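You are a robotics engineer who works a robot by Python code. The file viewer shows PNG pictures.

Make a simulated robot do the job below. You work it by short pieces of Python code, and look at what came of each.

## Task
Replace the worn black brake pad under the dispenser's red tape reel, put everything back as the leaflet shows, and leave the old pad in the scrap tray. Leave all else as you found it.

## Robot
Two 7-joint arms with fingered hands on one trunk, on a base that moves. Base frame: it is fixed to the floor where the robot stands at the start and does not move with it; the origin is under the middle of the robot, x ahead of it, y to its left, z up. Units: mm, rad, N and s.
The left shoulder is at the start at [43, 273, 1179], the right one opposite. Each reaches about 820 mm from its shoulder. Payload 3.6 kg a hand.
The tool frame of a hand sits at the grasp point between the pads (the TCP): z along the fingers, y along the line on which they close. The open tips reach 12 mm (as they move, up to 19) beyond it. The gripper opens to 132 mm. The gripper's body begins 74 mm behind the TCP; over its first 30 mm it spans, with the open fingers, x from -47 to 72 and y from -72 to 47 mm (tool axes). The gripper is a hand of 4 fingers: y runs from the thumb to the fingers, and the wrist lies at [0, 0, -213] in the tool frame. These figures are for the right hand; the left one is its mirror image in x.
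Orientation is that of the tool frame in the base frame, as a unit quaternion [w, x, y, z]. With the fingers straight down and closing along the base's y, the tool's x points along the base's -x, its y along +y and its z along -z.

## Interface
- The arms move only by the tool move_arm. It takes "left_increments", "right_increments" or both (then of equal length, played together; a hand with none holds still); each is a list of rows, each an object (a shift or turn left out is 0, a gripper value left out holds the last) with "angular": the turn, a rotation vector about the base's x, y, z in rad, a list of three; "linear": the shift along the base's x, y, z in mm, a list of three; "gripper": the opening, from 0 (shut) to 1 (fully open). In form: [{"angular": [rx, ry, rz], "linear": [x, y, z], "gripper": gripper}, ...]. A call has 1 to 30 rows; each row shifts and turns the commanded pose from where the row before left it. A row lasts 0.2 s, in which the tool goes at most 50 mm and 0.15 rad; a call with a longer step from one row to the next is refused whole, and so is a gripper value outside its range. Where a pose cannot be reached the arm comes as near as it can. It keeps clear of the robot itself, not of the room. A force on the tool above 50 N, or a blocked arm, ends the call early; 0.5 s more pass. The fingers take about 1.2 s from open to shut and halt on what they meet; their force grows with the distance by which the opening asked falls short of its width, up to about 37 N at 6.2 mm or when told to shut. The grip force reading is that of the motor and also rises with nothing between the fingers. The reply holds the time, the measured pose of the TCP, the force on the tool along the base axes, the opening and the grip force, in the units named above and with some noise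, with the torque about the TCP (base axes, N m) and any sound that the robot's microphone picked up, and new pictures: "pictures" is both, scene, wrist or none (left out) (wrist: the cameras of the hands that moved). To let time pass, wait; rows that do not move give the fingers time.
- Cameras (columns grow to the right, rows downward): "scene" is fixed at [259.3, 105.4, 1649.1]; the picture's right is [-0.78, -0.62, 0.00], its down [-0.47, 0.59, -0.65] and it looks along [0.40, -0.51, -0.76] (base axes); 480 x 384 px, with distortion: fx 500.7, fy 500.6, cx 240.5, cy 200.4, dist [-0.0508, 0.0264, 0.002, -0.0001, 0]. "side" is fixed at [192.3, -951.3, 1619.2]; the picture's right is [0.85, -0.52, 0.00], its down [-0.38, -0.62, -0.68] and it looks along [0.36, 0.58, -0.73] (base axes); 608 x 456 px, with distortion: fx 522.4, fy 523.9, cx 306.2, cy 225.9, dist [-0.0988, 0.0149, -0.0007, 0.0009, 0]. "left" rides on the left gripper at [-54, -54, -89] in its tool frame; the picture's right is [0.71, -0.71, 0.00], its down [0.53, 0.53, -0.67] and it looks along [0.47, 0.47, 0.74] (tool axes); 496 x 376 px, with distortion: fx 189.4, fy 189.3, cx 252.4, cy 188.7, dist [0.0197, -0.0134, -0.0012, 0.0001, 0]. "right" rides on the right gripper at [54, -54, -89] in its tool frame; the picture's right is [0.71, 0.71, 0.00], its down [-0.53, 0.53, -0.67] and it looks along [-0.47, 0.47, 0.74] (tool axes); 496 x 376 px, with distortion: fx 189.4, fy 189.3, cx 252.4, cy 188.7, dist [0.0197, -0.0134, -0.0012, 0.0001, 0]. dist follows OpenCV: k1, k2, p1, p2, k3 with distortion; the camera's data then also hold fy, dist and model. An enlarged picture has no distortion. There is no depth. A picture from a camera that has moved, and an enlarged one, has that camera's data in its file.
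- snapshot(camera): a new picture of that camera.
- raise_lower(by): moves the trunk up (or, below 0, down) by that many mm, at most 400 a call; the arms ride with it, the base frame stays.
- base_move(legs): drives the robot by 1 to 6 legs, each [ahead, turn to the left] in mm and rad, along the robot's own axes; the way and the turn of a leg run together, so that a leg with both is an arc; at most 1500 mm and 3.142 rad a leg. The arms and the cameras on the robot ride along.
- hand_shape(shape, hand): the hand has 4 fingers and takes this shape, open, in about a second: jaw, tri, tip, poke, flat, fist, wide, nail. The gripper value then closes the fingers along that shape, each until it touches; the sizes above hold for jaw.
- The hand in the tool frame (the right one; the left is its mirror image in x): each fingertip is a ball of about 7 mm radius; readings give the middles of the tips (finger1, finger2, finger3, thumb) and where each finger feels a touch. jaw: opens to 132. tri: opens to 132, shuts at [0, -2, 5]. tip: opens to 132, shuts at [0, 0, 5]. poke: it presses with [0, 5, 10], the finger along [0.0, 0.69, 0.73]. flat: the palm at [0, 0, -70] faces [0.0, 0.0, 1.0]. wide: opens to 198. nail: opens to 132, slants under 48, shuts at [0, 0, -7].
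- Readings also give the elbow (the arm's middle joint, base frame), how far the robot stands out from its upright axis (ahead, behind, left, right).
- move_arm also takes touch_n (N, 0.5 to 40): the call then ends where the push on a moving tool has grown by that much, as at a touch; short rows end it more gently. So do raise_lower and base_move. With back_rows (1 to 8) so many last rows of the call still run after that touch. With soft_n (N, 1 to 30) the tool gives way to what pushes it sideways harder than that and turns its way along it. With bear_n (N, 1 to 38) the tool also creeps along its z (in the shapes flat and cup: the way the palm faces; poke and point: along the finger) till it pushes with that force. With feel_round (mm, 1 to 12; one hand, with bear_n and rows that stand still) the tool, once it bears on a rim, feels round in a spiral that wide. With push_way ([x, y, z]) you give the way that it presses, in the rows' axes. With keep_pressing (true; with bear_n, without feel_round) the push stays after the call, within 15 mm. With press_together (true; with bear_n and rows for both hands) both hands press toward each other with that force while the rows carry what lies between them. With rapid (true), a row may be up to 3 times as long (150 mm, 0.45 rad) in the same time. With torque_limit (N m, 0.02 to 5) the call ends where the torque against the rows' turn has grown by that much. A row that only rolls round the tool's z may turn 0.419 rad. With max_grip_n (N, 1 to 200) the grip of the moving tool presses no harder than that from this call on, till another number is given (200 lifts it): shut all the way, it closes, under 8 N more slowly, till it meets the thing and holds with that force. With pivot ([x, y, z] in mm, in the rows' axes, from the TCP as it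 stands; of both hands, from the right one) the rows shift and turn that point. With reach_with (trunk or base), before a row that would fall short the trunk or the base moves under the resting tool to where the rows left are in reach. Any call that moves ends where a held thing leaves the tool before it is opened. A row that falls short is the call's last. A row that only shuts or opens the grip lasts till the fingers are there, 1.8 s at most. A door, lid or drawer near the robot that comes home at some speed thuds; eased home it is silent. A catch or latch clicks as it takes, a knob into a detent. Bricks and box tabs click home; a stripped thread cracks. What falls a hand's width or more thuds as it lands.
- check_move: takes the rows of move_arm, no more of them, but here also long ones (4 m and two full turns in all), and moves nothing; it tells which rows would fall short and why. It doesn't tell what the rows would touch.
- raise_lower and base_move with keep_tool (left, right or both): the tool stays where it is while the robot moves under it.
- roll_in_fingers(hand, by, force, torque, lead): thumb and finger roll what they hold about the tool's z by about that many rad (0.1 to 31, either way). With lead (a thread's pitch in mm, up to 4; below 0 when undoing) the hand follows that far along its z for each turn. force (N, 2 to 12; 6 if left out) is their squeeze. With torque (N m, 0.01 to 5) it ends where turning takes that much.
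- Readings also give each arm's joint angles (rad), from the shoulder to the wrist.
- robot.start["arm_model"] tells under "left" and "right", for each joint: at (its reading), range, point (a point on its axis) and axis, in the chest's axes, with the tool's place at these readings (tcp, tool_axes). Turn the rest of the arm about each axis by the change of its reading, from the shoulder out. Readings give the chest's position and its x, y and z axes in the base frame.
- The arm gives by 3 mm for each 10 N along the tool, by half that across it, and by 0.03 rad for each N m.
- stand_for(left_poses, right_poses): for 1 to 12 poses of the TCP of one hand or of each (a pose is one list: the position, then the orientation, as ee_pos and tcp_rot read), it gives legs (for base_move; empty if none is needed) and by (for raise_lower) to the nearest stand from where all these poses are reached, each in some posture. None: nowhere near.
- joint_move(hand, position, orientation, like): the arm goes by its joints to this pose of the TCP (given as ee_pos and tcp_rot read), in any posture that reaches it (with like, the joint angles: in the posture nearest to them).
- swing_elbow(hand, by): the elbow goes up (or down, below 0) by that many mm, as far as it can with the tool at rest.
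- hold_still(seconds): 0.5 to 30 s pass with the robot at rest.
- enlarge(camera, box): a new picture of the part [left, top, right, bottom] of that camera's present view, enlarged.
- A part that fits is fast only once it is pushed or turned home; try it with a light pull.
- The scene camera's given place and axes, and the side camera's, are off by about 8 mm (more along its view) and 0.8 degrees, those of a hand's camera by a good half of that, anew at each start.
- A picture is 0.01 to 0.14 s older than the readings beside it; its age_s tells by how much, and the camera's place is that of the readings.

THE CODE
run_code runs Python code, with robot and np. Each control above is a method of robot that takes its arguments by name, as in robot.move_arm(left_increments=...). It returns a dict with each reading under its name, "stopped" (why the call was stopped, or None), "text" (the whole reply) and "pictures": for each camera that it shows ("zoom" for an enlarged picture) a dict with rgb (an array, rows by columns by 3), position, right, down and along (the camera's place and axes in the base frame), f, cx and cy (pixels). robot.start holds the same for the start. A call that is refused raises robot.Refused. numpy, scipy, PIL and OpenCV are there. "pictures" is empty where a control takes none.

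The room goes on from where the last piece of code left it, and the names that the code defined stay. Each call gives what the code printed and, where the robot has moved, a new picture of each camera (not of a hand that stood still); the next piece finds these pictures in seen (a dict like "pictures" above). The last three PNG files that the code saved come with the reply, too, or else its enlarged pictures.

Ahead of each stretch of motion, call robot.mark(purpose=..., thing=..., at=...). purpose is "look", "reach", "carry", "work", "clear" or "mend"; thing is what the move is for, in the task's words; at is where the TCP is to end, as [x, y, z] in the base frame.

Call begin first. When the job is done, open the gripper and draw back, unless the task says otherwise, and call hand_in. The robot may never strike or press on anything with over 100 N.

Request:
begin()

```text
The code runs in /workdir/runs/start0.
clock: 0.0
left_ee_pos: [350.0, -58.3, 1131.4]
left_tcp_rot: [-0.001, 0.0, 1.0, 0.0]
left_force: [0.4, 0.9, 0.0]
left_torque: [-0.02, 0.02, -0.01]
left_finger_gap: 132.0
left_grip_force: 0.1
left_shape: jaw
left_fingertips: [[-73.2, -0.5, 5.1], [-0.1, 72.6, 4.8], [73.3, -0.2, 5.0], [-0.3, -73.7, 5.2]]
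left_joint angles: [2.189, 0.419, -1.436, 1.489, -0.963, 1.496, -0.082]
left_elbow: [299.6, 227.0, 1350.6]
right_ee_pos: [317.7, -424.3, 1179.3]
right_tcp_rot: [0.0, 0.0, 1.0, 0.0]
right_force: [-0.2, 0.3, 0.0]
right_torque: [0.01, -0.03, -0.03]
right_finger_gap: 131.9
right_grip_force: 0.0
right_shape: jaw
right_fingertips: [[72.2, -0.3, 4.6], [0.5, 71.7, 6.1], [-71.3, 0.2, 4.6], [-0.3, -72.2, 4.9]]
right_joint angles: [0.182, 2.381, 0.082, 1.874, -0.73, 1.546, 1.888]
right_elbow: [37.0, -494.7, 1381.0]
trunk travel left (down, up): [-425.0, 251.0]
robot x, y, heading: [0.9, 0.6, -0.001]
stands out: [431.0, 251.0, 341.0, 570.0]
chest position: [6.8, 0.6, 1147.9]
chest axes: [[0.9996, 0.0, -0.0293], [0.0, 1.0, 0.0001], [0.0293, -0.0001, 0.9996]]
at 0 s; pictures: scene, right, left, side
```

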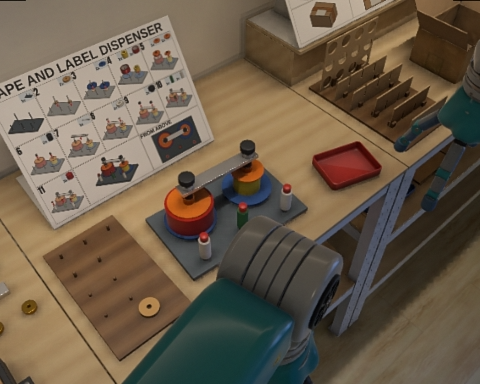

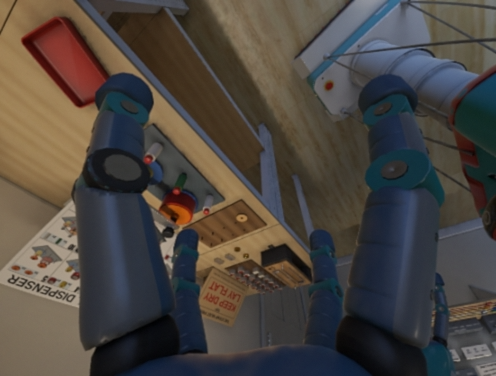

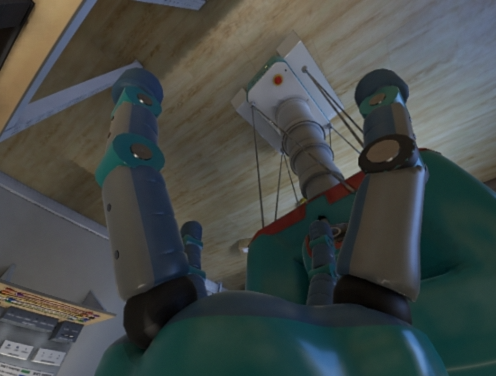

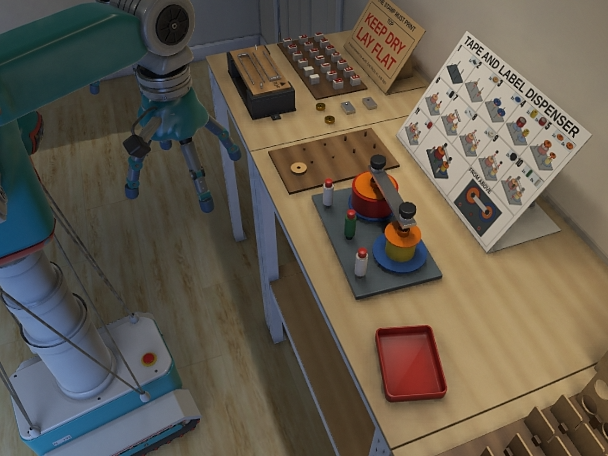

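```python
from PIL import Image
import cv2, json
print(robot.start.keys())
def save(p,name):
    Image.fromarray(p['rgb'].astype(np.uint8)).save(name)
def zoom(cam,box,name=None):
    r=robot.enlarge(camera=cam,box=box)
    p=r['pictures']['zoom']
    print(p['rgb'].shape, {k:v for k,v in p.items() if k!='rgb'})
    if name: save(p,name)
    return p
z1=zoom('scene',[0,10,220,230],'a.png')
z2=zoom('side',[390,25,600,255],'b.png')
z3=zoom('scene',[135,130,315,290],'c.png')
```

```text
dict_keys(['stopped', 'text', 'clock', 'left_ee_pos', 'left_tcp_rot', 'left_force', 'left_torque', 'left_finger_gap', 'left_grip_force', 'left_shape', 'left_fingertips', 'left_joint angles', 'left_elbow', 'right_ee_pos', 'right_tcp_rot', 'right_force', 'right_torque', 'right_finger_gap', 'right_grip_force', 'right_shape', 'right_fingertips', 'right_joint angles', 'right_elbow', 'trunk travel left (down, up)', 'robot x, y, heading', 'stands out', 'chest position', 'chest axes', 'pictures', 'arm_model'])
(384, 480, 3) {'position': array([ 259.3,  105.4, 1649.1]), 'right': array([-0.7821, -0.6232,  0.    ]), 'down': array([-0.4741,  0.5949, -0.6491]), 'along': array([ 0.4045, -0.5077, -0.7607]), 'f': 859.0, 'cx': 437.6, 'cy': 333.0, 'age_s': 0.05}
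(454, 608, 3) {'position': array([ 192.3, -951.3, 1619.2]), 'right': array([ 0.8542, -0.52  ,  0.    ]), 'down': array([-0.3789, -0.6225, -0.6848]), 'along': array([ 0.3561,  0.5849, -0.7288]), 'f': 990.9, 'cx': -17.5, 'cy': 397.2, 'age_s': 0.032}
(384, 480, 3) {'position': array([ 259.3,  105.4, 1649.1]), 'right': array([-0.7821, -0.6232,  0.    ]), 'down': array([-0.4741,  0.5949, -0.6491]), 'along': array([ 0.4045, -0.5077, -0.7607]), 'f': 1197.4, 'cx': 277.3, 'cy': 169.1, 'age_s': 0.05}
at 0 s; pictures: a.png, b.png, c.png
```

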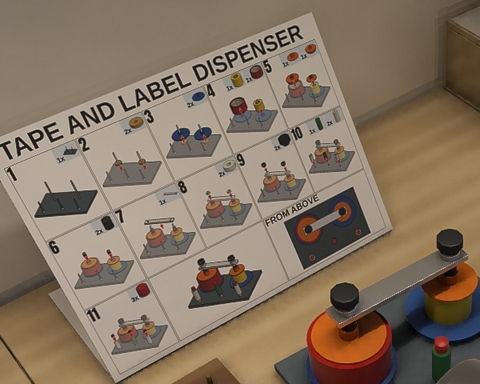

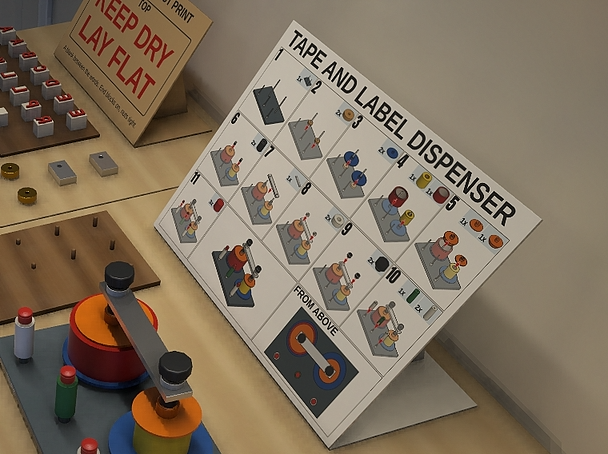

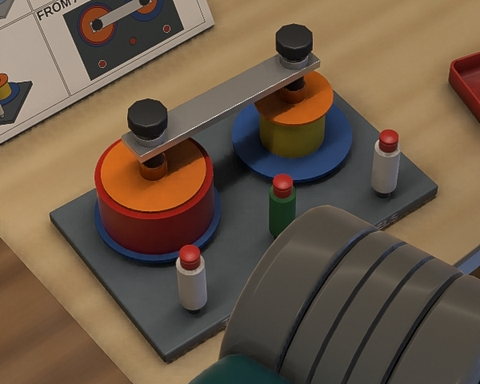

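```python
def zoom(cam,box,name=None,scale=1):
    r=robot.enlarge(camera=cam,box=box)
    p=r['pictures']['zoom']
    if name:
        im=Image.fromarray(p['rgb'].astype(np.uint8))
        if scale!=1: im=im.resize((int(im.width*scale),int(im.height*scale)),Image.LANCZOS)
        im.save(name)
    return p
z1=zoom('scene',[0,65,85,135],'a.png',2)
z2=zoom('scene',[70,45,150,110],'b.png',2)
z3=zoom('scene',[115,25,195,90],'c.png',2)
```

```text
at 0 s; pictures: a.png, b.png, c.png
```

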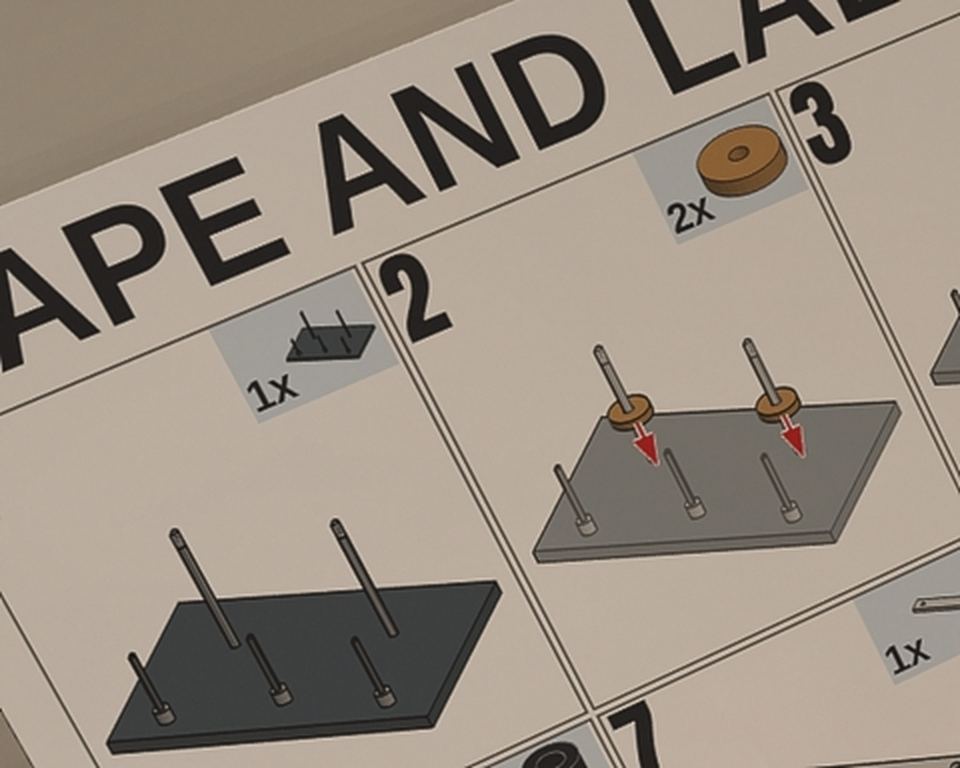

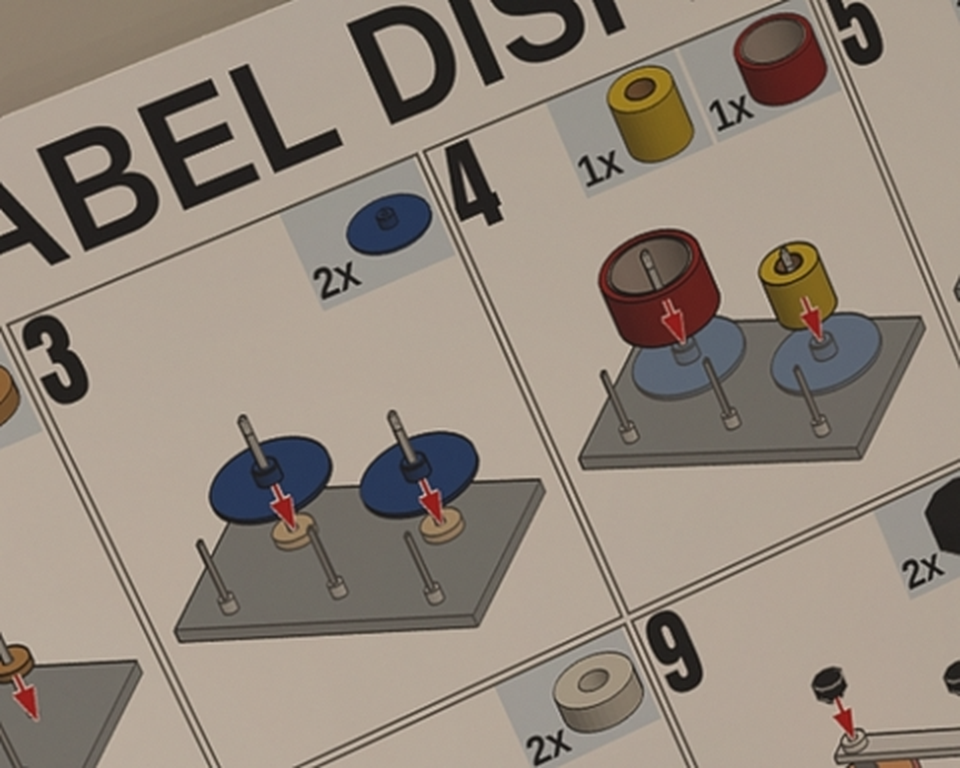

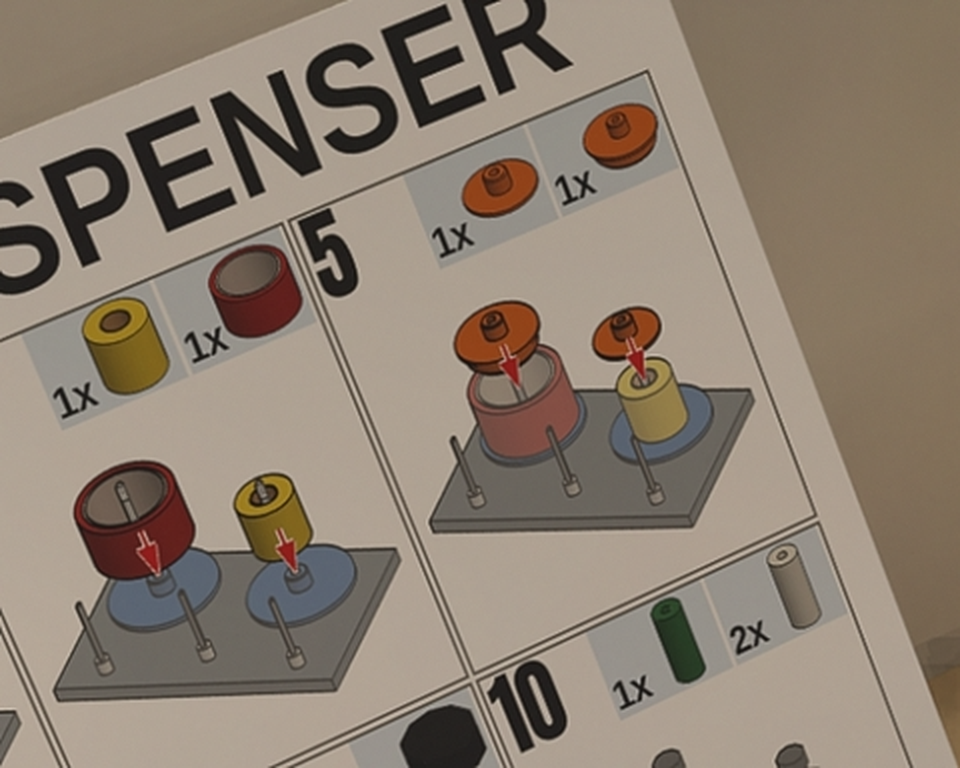

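```python
z1=zoom('scene',[10,120,100,190],'a.png',2)
z2=zoom('scene',[95,85,175,148],'b.png',2)
z3=zoom('scene',[130,65,210,130],'c.png',2)
```

```text
at 0 s; pictures: a.png, b.png, c.png
```

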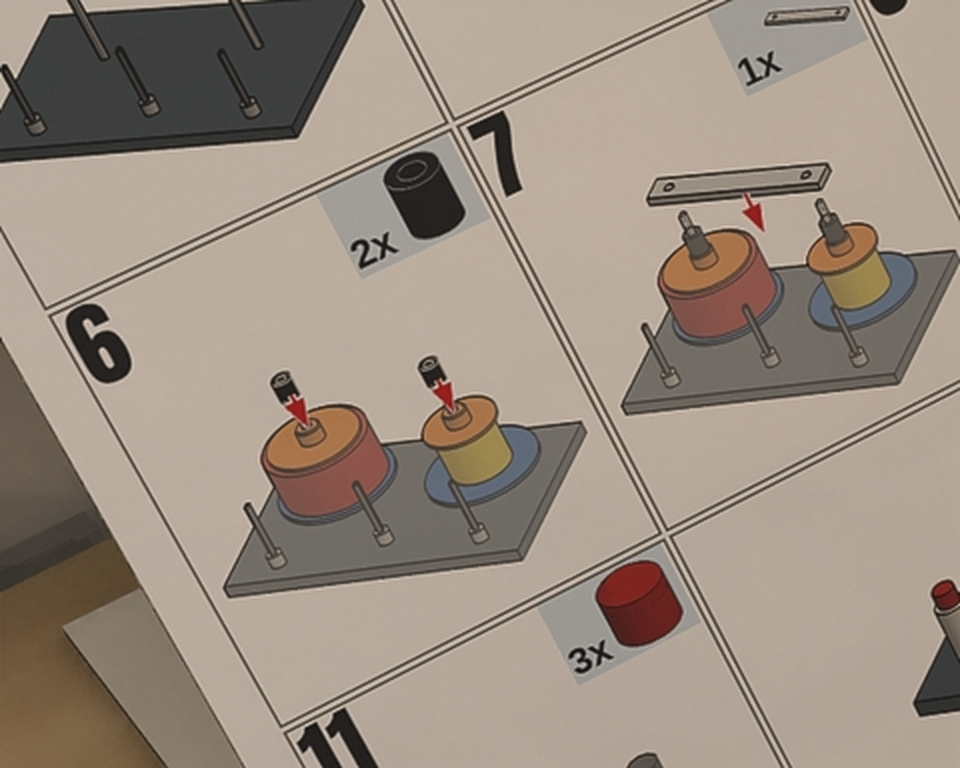

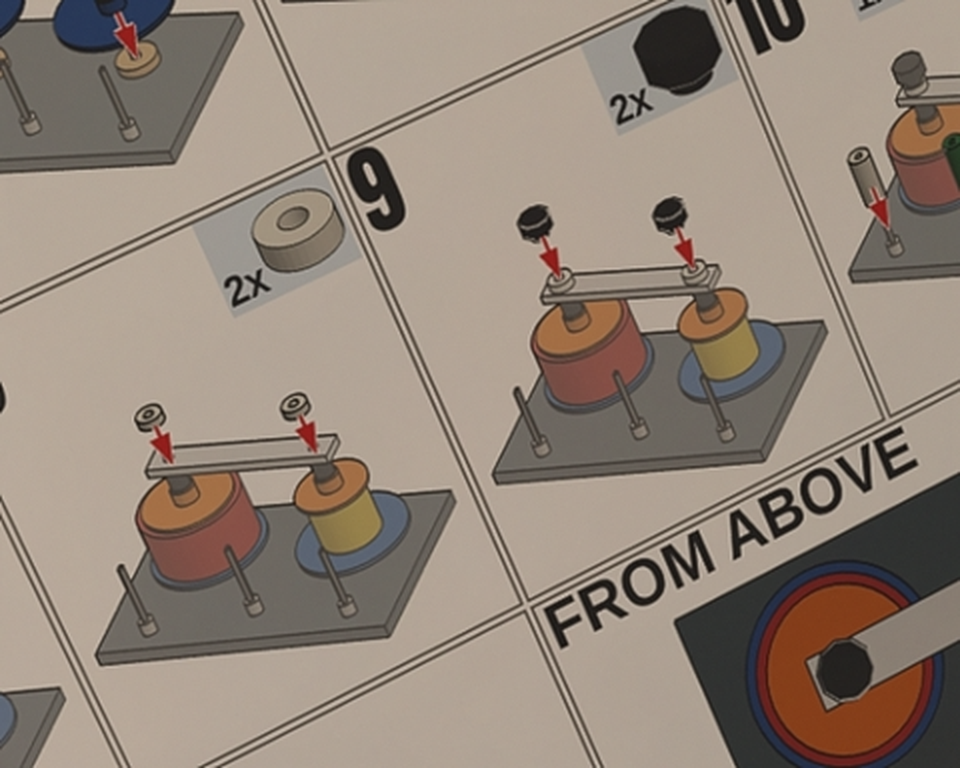

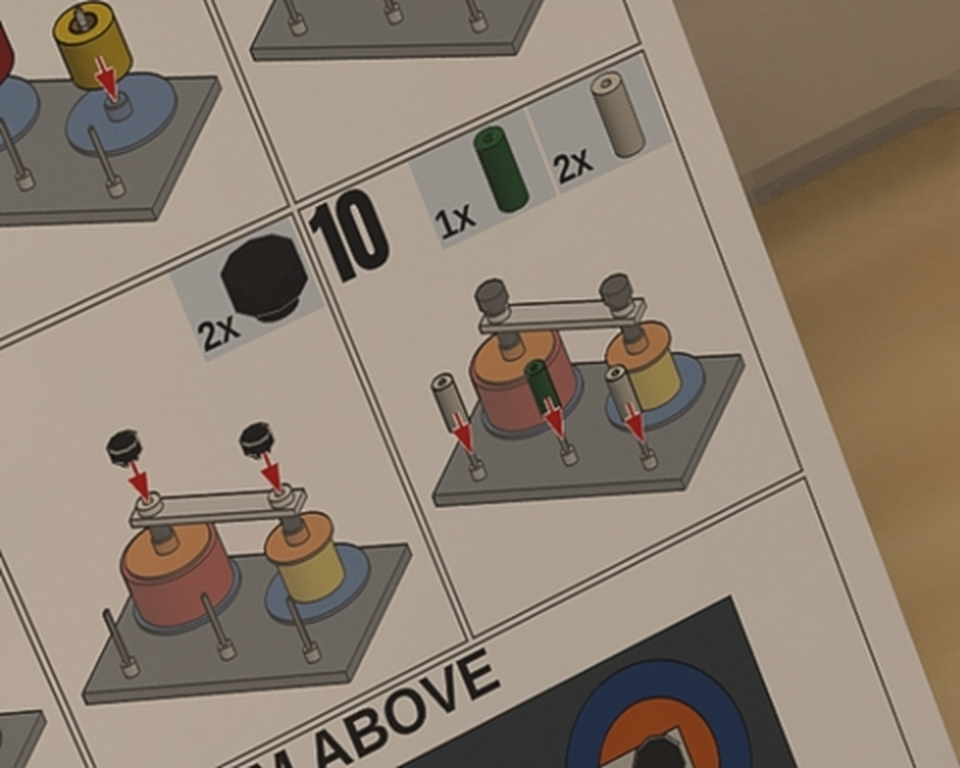

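```python
z1=zoom('scene',[40,135,150,225],'a.png',2)
z2=zoom('scene',[135,105,215,170],'b.png',2)
z3=zoom('scene',[30,210,200,360],'c.png',2)
```

```text
at 0 s; pictures: a.png, b.png, c.png
```

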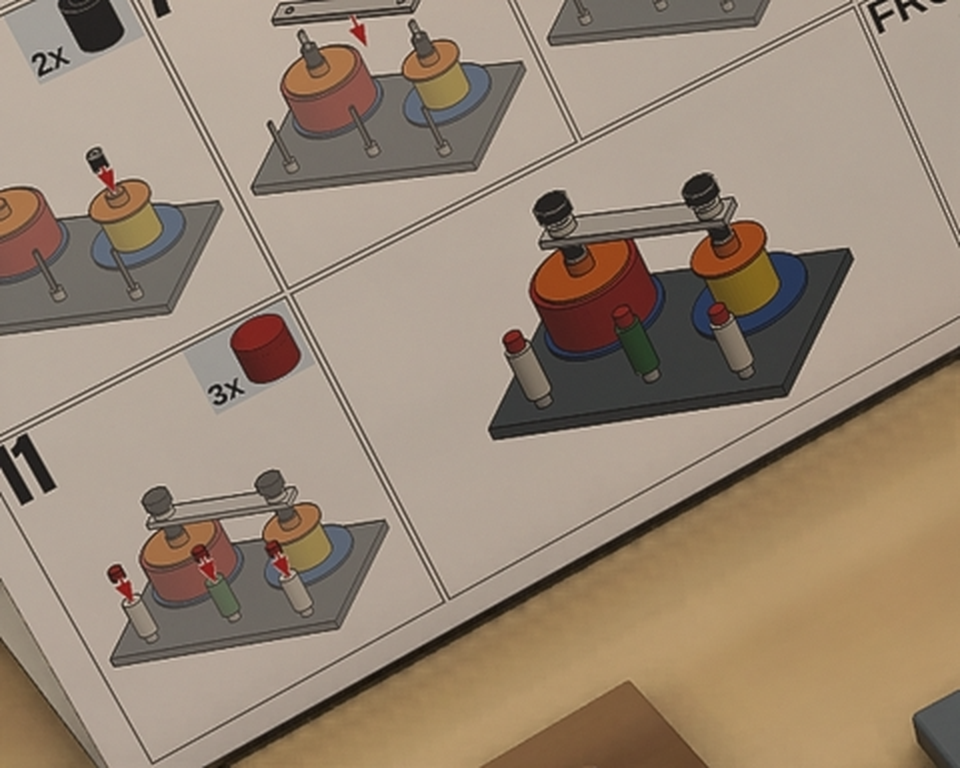

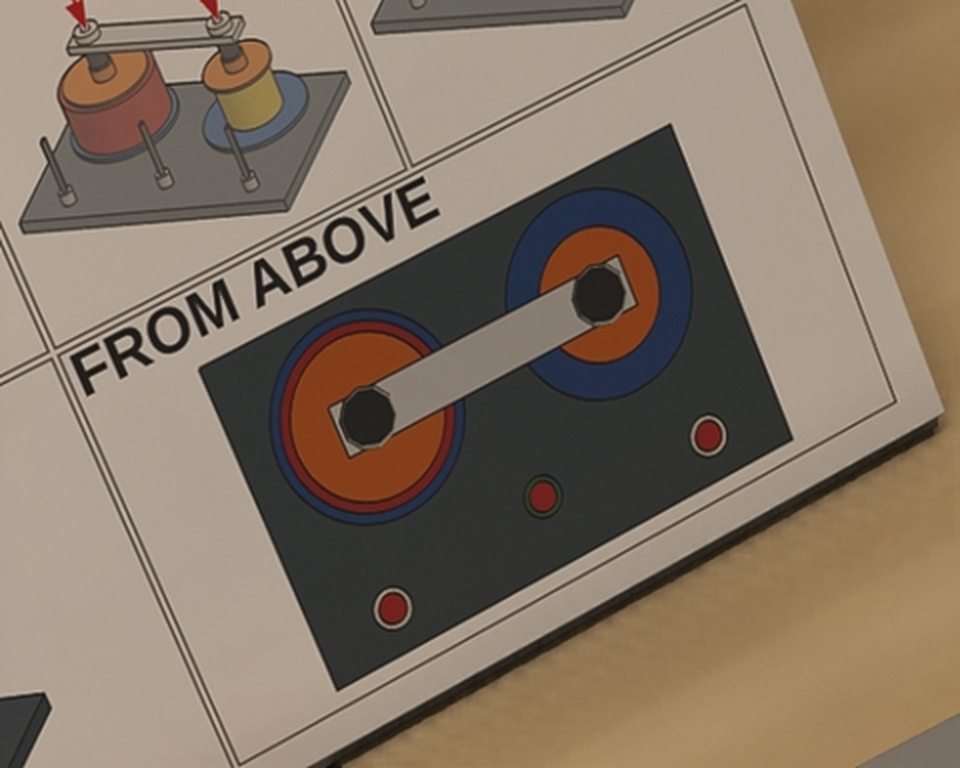

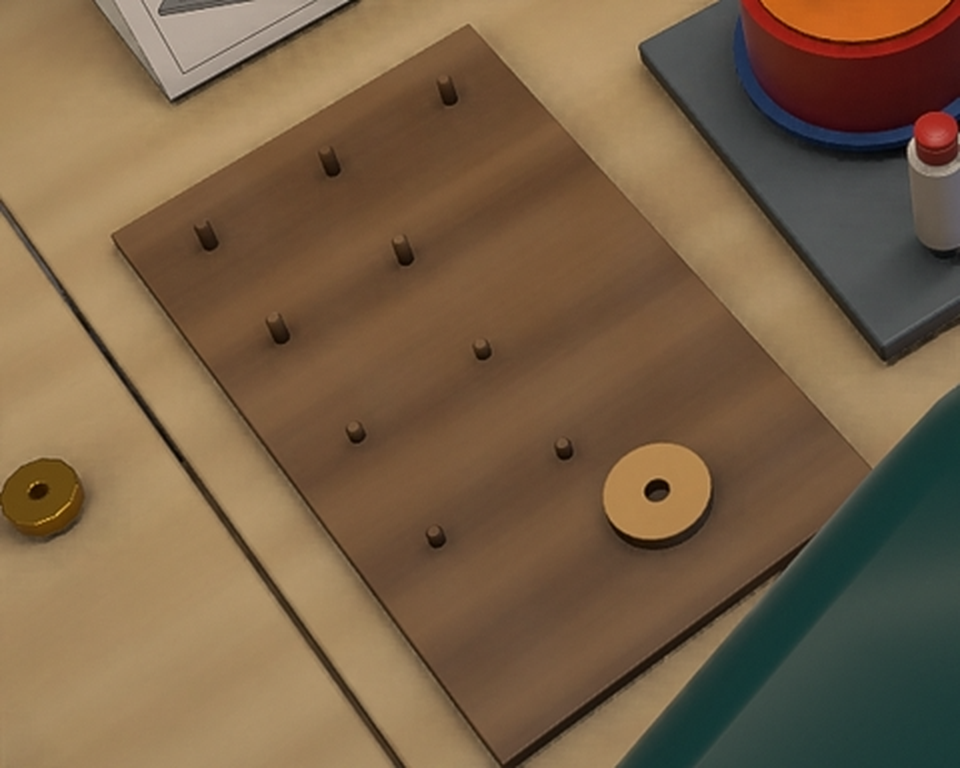

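```python
z1=zoom('scene',[150,165,230,245],'a.png',2)
z2=zoom('scene',[210,132,290,212],'b.png',2)
z3=zoom('side',[320,145,430,235],'c.png',2)
```

```text
at 0 s; pictures: a.png, b.png, c.png
```

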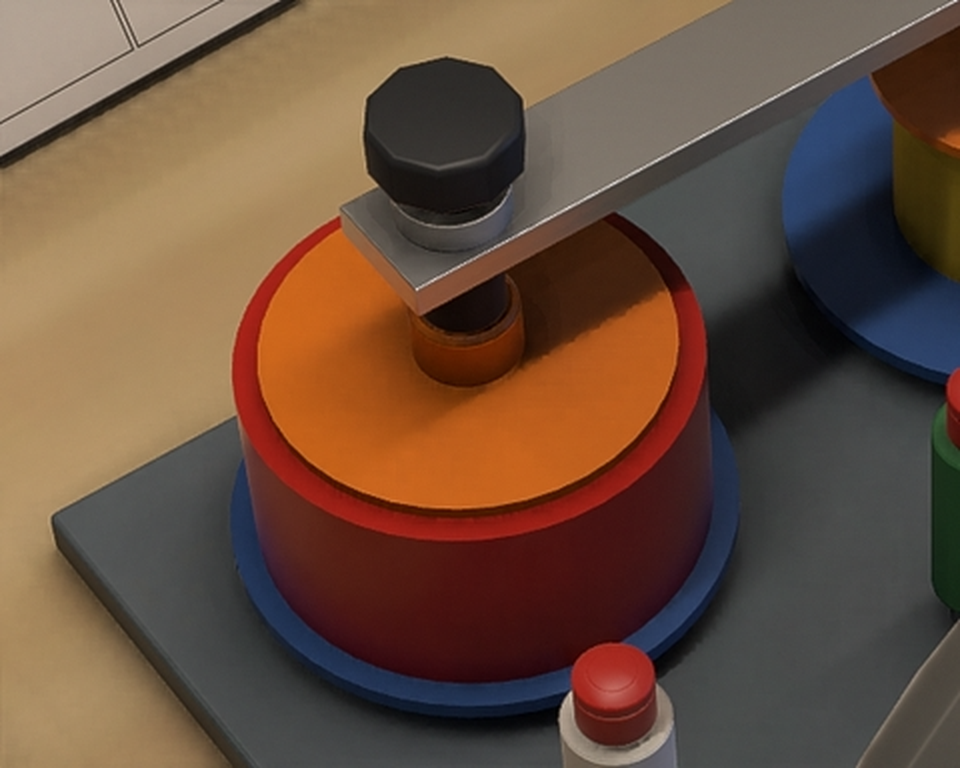

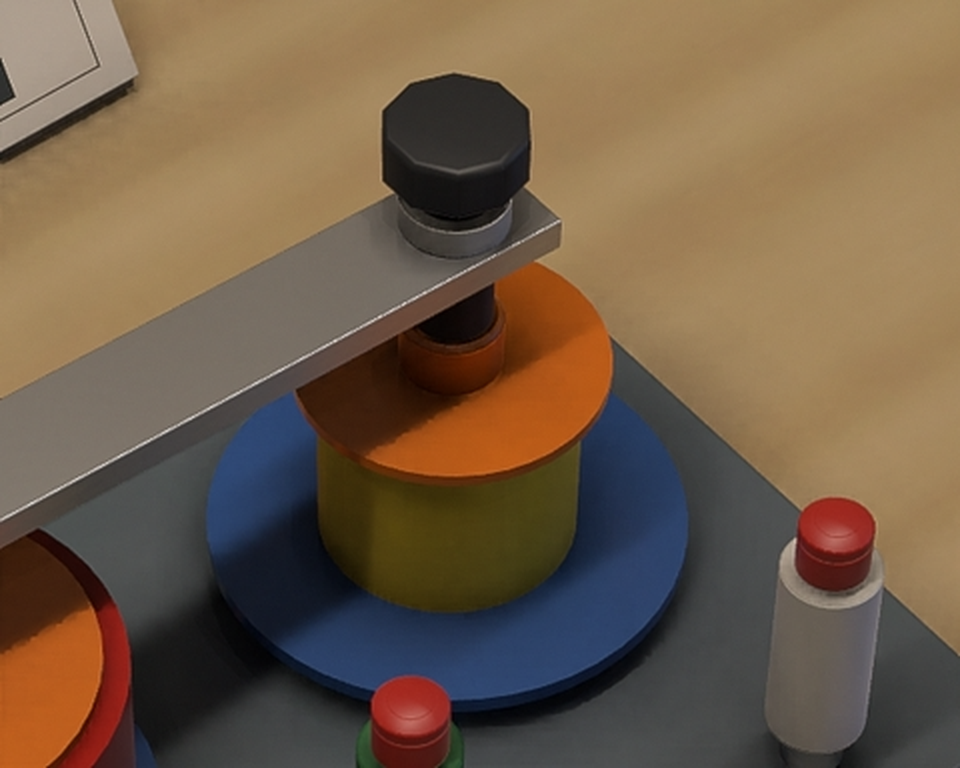

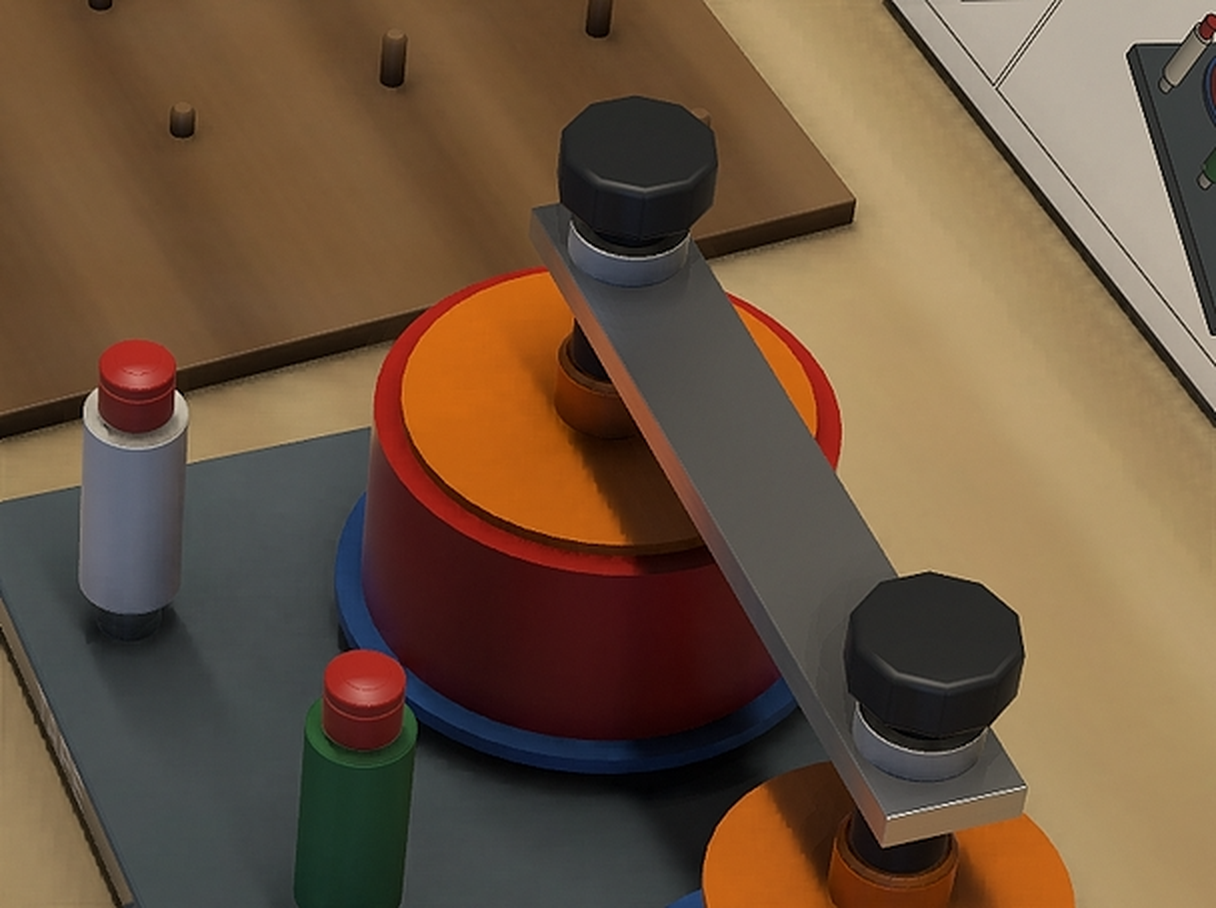

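```python
z1=zoom('side',[345,195,450,280],'a.png',2)
z2=zoom('side',[260,115,410,205],'b.png',2)
z3=zoom('side',[300,240,480,420],'c.png',2)
```

```text
at 0 s; pictures: a.png, b.png, c.png
```

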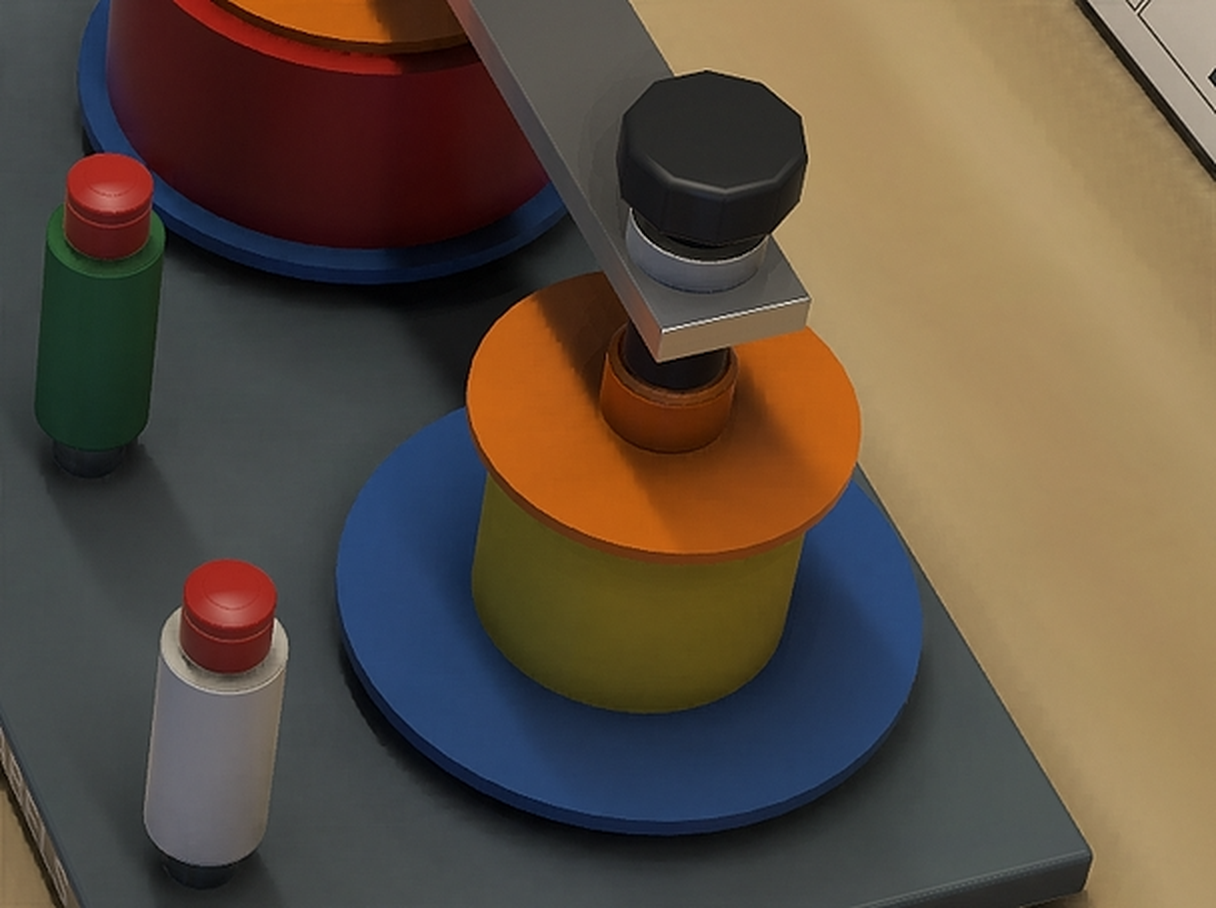

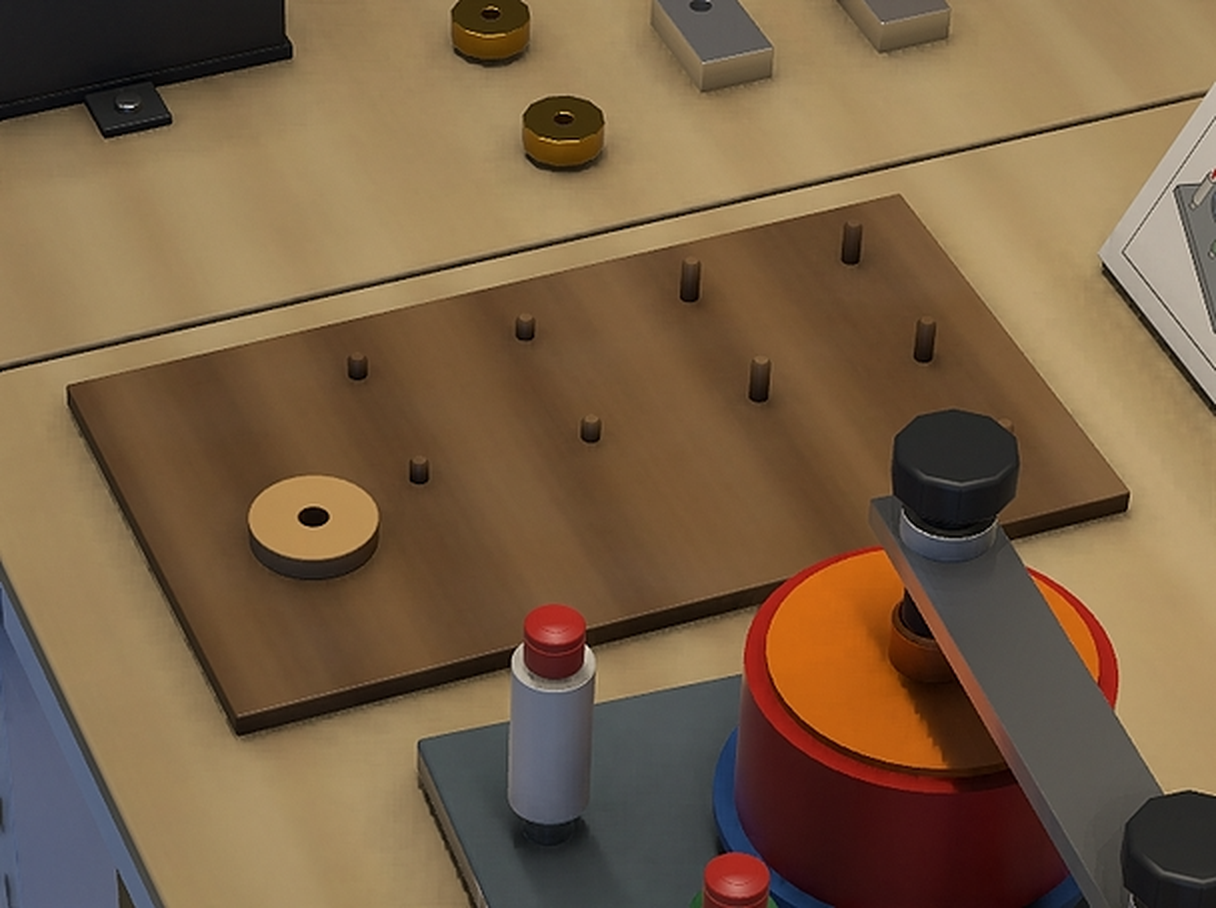

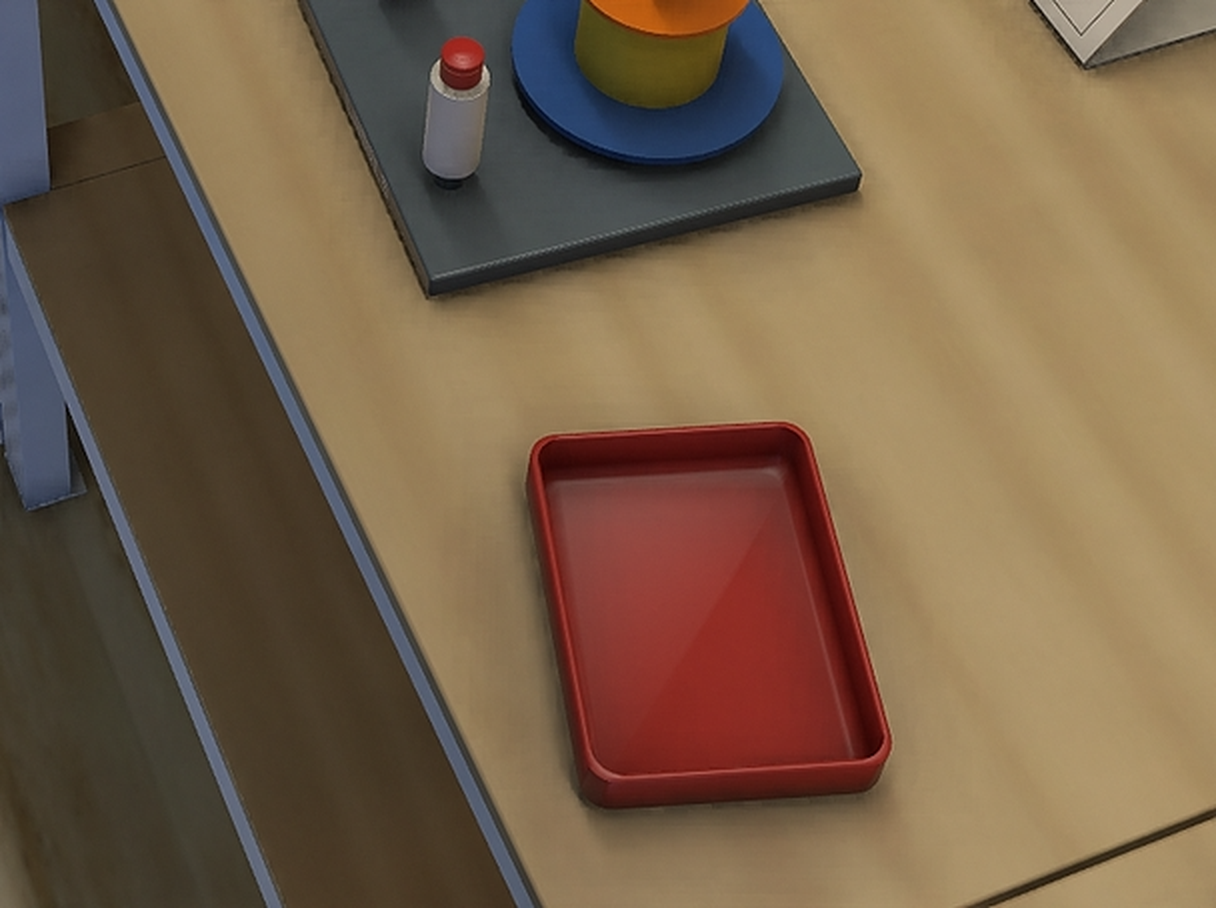

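```python
Z={}
def zoom(cam,box,name=None,scale=2,key=None):
    r=robot.enlarge(camera=cam,box=box)
    p=dict(r['pictures']['zoom']); p['scale']=scale
    if name:
        im=Image.fromarray(p['rgb'].astype(np.uint8))
        if scale!=1: im=im.resize((int(im.width*scale),int(im.height*scale)),Image.LANCZOS)
        im.save(name)
    if key: Z[key]=p
    return p
def ray(p,u,v):
    s=p.get('scale',1)
    u=(u+0.5)/s-0.5; v=(v+0.5)/s-0.5
    if 'dist' in p and p['dist'] is not None:
        K=np.array([[p['f'],0,p['cx']],[0,p.get('fy',p['f']),p['cy']],[0,0,1]])
        x,y=cv2.undistortPoints(np.array([[[u,v]]],float),K,np.array(p['dist'],float))[0,0]
    else:
        x=(u-p['cx'])/p['f']; y=(v-p['cy'])/p['f']
    d=np.array(p['along'])+x*np.array(p['right'])+y*np.array(p['down'])
    return np.array(p['position'],float), d/np.linalg.norm(d)
def proj(p,X):
    X=np.atleast_2d(X)-np.array(p['position'])
    z=X@np.array(p['along']); x=X@np.array(p['right'])/z; y=X@np.array(p['down'])/z
    if 'dist' in p and p['dist'] is not None:
        k1,k2,p1,p2,k3=p['dist']; r2=x*x+y*y; k=1+k1*r2+k2*r2*r2+k3*r2**3
        x,y=x*k+2*p1*x*y+p2*(r2+2*x*x), y*k+p1*(r2+2*y*y)+2*p2*x*y
    u=p['f']*x+p['cx']; v=p.get('fy',p['f'])*y+p['cy']
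    s=p.get('scale',1)
    return np.stack([(u+0.5)*s-0.5,(v+0.5)*s-0.5],1)
def tri(*rays):
    A=np.zeros((3,3));b=np.zeros(3)
    for o,d in rays:
        M=np.eye(3)-np.outer(d,d);A+=M;b+=M@o
    X=np.linalg.solve(A,b)
    return X,[round(float(np.linalg.norm(np.cross(X-o,d))),1) for o,d in rays]
def onz(p,u,v,z):
    o,d=ray(p,u,v); return o+d*(z-o[2])/d[2]
np.set_printoptions(precision=2,suppress=True,linewidth=160)
sA=zoom('scene',[150,165,230,245],key='sA'); sB=zoom('scene',[210,132,290,212],key='sB'); sP=zoom('scene',[30,210,200,360],key='sP')
dA=zoom('side',[320,145,430,235],key='dA'); dB=zoom('side',[345,195,450,280],key='dB'); dP=zoom('side',[260,115,410,205],key='dP'); dT=zoom('side',[300,240,480,420],key='dT')
pts={
'knobA':[(sA,444,113),(dA,638,146)],
'knobB':[(sB,456,122),(dB,711,132)],
'pad':[(sP,657,490),(dP,313,516)],
'peg_s1':[(sP,435,531),(dP,357,358)],
'peg_s2':[(sP,563,443),(dP,419,461)],
'peg_s3':[(sP,354,426),(dP,525,318)],
'peg_s4':[(sP,481,344),(dP,591,419)],
'peg_l1':[(sP,275,318),(dP,691,262)],
'peg_l2':[(sP,400,240),(dP,761,360)],
'peg_l3':[(sP,202,225),(dP,853,225)],
'peg_l4':[(sP,327,151),(dP,926,321)],
'peg_l5':[(sP,445,80),(dP,1005,424)],
'board_c1':[(sP,112,236),(dP,899,195)],
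'board_c2':[(sP,469,25),(dP,1129,493)],
'board_c3':[(sP,505,762),(dP,68,386)],
'capW1':[(sA,613,676),(dA,137,364)],
'capG':[(sB,411,705),(dB,110,182)],
'capW2':[(sB,836,526),(dB,230,592)],
'bar_c1':[(sA,417,290),(dA,532,209)],
'bar_c2':[(sB,560,221),(dB,661,333)],
'plate_c':[(sP,886,347),(dP,419,744)],
}
for k,v in pts.items():
    print(k,*tri(*[ray(*a) for a in v]))
print(robot.start['pictures']['scene'].keys())
print(robot.start['arm_model'])
```

```text
knobA [ 738.7  -336.6   956.69] [5.1, 5.1]
knobB [ 700.39 -475.59  959.57] [5.2, 5.2]
pad [ 667.98 -140.2   821.6 ] [3.0, 3.0]
peg_s1 [719.9  -79.76 818.02] [3.5, 3.5]
peg_s2 [ 709.3  -132.74  819.62] [3.5, 3.5]
peg_s3 [774.92 -89.61 818.31] [4.2, 4.2]
peg_s4 [ 764.12 -142.54  819.66] [4.0, 4.0]
peg_l1 [829.55 -99.81 825.24] [4.6, 4.6]
peg_l2 [ 818.89 -152.52  826.72] [4.5, 4.5]
peg_l3 [ 884.87 -109.45  824.82] [5.3, 5.3]
peg_l4 [ 873.52 -162.55  826.68] [5.0, 5.0]
peg_l5 [ 863.22 -215.47  827.62] [5.0, 5.0]
board_c1 [920.15 -87.92 809.54] [5.4, 5.4]
board_c2 [ 887.56 -246.89  813.4 ] [5.3, 5.3]
board_c3 [640.92 -38.26 810.53] [2.2, 2.2]
capW1 [ 655.07 -285.55  897.3 ] [3.6, 3.6]
capG [ 642.24 -386.31  899.5 ] [3.8, 3.8]
capW2 [ 602.43 -479.15  901.09] [3.5, 3.5]
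bar_c1 [ 730.48 -315.96  928.7 ] [4.6, 4.6]
bar_c2 [ 683.06 -489.42  931.51] [4.7, 4.7]
plate_c [ 644.11 -237.24  820.45] [2.8, 2.8]
dict_keys(['position', 'right', 'down', 'along', 'f', 'cx', 'cy', 'fy', 'dist', 'model', 'age_s', 'rgb'])
{'left': {'at': [2.18917, 0.41975, -1.43623, 1.48877, -0.96342, 1.49522, -0.08186], 'range': [[-1.15192, 2.96706], [-0.40143, 2.56563], [-2.56563, 2.56563], [0.03491, 2.51327], [-2.86234, 2.86234], [-2.00713, 2.00713], [-3.00197, 3.00197]], 'point': [[19.2, 214.6, 1.5], [35.5, 273.3, 31.8], [111.2, 268.0, 86.6], [288.4, 226.9, 211.1], [319.7, 136.0, 221.7], [336.3, -58.6, 207.5], [338.0, -58.6, 152.5]], 'axis': [[0.0002, -0.9554, -0.2955], [-0.5803, -0.2407, 0.778], [-0.8086, 0.056, -0.5857], [0.5881, 0.1086, -0.8015], [-0.085, 0.9938, 0.0724], [0.9961, 0.083, 0.03], [-0.0302, 0.0005, 0.9995]], 'slides': [False, False, False, False, False, False, False], 'tcp': [342.7, -58.7, -5.3], 'tool_axes': [[-0.9995, -0.0012, -0.0302], [-0.0012, 1.0, -0.0006], [0.0302, -0.0005, -0.9995]]}, 'right': {'at': [0.18134, 2.37993, 0.08133, 1.87361, -0.7299, 1.54654, 1.88914], 'range': [[-1.15192, 2.96706], [-0.40143, 2.56563], [-2.56563, 2.56563], [0.03491, 2.51327], [-2.86234, 2.86234], [-2.00713, 2.00713], [-3.00197, 3.00197]], 'point': [[19.2, -214.5, 1.5], [22.8, -282.4, 1.8], [14.5, -347.3, 68.8], [23.4, -495.2, 231.9], [116.9, -484.7, 254.1], [302.9, -423.4, 254.8], [304.5, -423.4, 199.8]], 'axis': [[-0.0002, -0.9553, 0.2956], [-0.9835, -0.0533, -0.173], [-0.0884, -0.6924, 0.7161], [-0.2373, 0.7128, 0.66], [0.9498, 0.313, 0.0034], [-0.3129, 0.9497, -0.0091], [0.0291, 0.0, -0.9996]], 'slides': [False, False, False, False, False, False, False], 'tcp': [309.1, -423.4, 42.0], 'tool_axes': [[-0.9996, -0.0001, -0.0291], [-0.0001, 1.0, 0.0], [0.0291, 0.0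, -0.9996]]}}
at 0 s; pictures: 024_zoom.png, 025_zoom.png, 026_zoom.png
```

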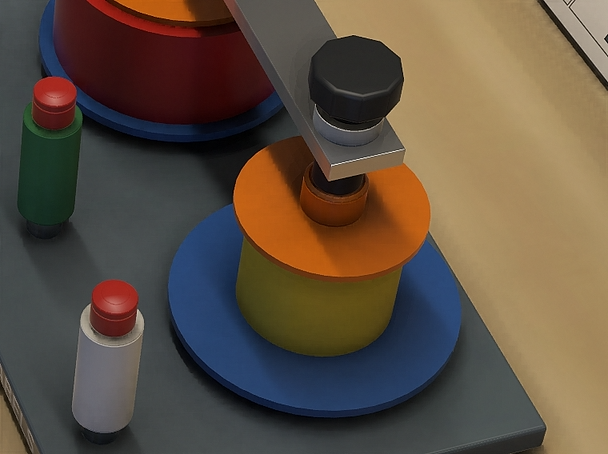

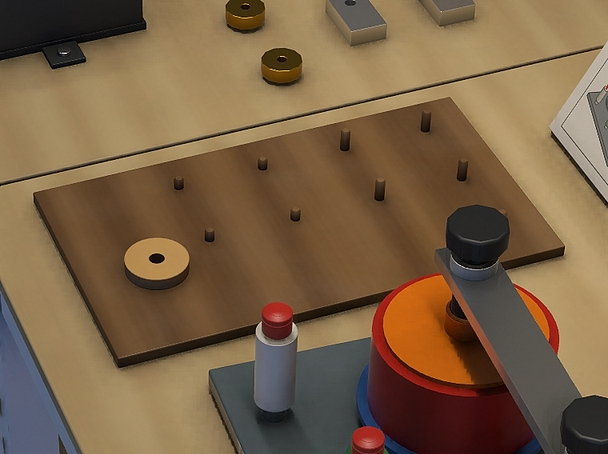

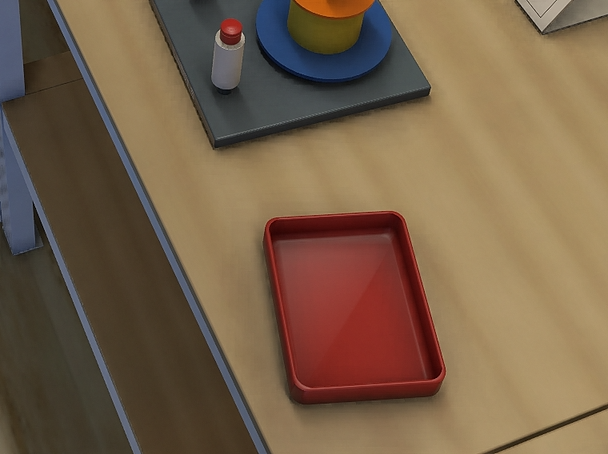

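```python
from scipy.spatial.transform import Rotation as Rot
def q2R(q): return Rot.from_quat([q[1],q[2],q[3],q[0]]).as_matrix()
def R2q(R):
    x,y,z,w=Rot.from_matrix(R).as_quat(); return [w,x,y,z]
S0=robot.start['pictures']['scene']; D0=robot.start['pictures']['side']
def tipsW(r,h):
    return np.array(r[h+'_ee_pos'])+np.array(r[h+'_fingertips'])@q2R(r[h+'_tcp_rot']).T
for h in ['left','right']:
    T=tipsW(robot.start,h); print(h,T,proj(S0,T),proj(D0,T))
for n,(u,v) in {'edge1':(250,152),'edge2':(385,447),'edge0':(207,57),'leafBR':(488,252),'leafBL':(397,137),'seam':(590,368)}.items():
    print(n,onz(D0,u,v,805))
for n,(u,v) in {'t1':(535,438),'t2':(803,424),'t3':(890,760),'t4':(590,785)}.items():
    print(n,onz(dT,u,v,827))
print('leaf top R',tri(ray(S0,170,16),ray(D0,592,137)))
print('leaf bot R',tri(ray(S0,214,141),ray(D0,488,252)))
print('leaf bot L',tri(ray(S0,55,228),ray(D0,397,137)))
print('base front', onz(D0,200,420,100),onz(D0,150,312,150))
a=zoom('side',[110,130,250,235],'a.png',key='dL0'); b=zoom('scene',[370,120,480,220],'b.png',key='sR0')
c=zoom('side',[0,200,340,456],'c.png')
```

```text
left [[ 423.19  -58.8  1126.15]
 [ 350.09   14.3  1126.6 ]
 [ 276.69  -58.5  1126.55]
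 [ 350.29 -132.   1126.2 ]] [[216.93 350.02]
 [225.79 450.4 ]
 [330.5  437.95]
 [309.51 339.82]] [[164.07  62.61]
 [115.19  56.98]
 [ 87.16  85.48]
 [139.21  92.14]]
right [[ 245.5 -424.6 1174.7]
 [ 317.2 -352.6 1173.2]
 [ 389.  -424.1 1174.7]
 [ 318.  -496.5 1174.4]] [[510.48 200.05]
 [433.68 207.78]
 [407.19 150.53]
 [476.54 144.88]] [[125.3  191.19]
 [159.29 143.33]
 [227.62 152.86]
 [200.47 204.41]]
edge1 [601.38 -11.89 805.  ]
edge2 [ 450.08 -763.11  805.  ]
edge0 [700.7  481.23 805.  ]
leafBR [ 872.4  -556.22  805.  ]
leafBL [ 950.53 -152.77  805.  ]
seam [ 837.62 -848.3   805.  ]
t1 [ 556.94 -592.08  827.  ]
t2 [ 642.36 -637.29  827.  ]
t3 [ 582.79 -749.34  827.  ]
t4 [ 494.52 -705.53  827.  ]
leaf top R (array([1009.1 , -591.98, 1077.71]), [7.0, 7.0])
leaf bot R (array([ 869.45, -559.56,  813.45]), [3.2, 3.2])
leaf bot L (array([ 959.28, -149.53,  805.91]), [7.0, 7.0])
base front [ 247.5  -247.27  100.  ] [252.12 162.18 150.  ]
at 0 s; pictures: a.png, b.png, c.png
```

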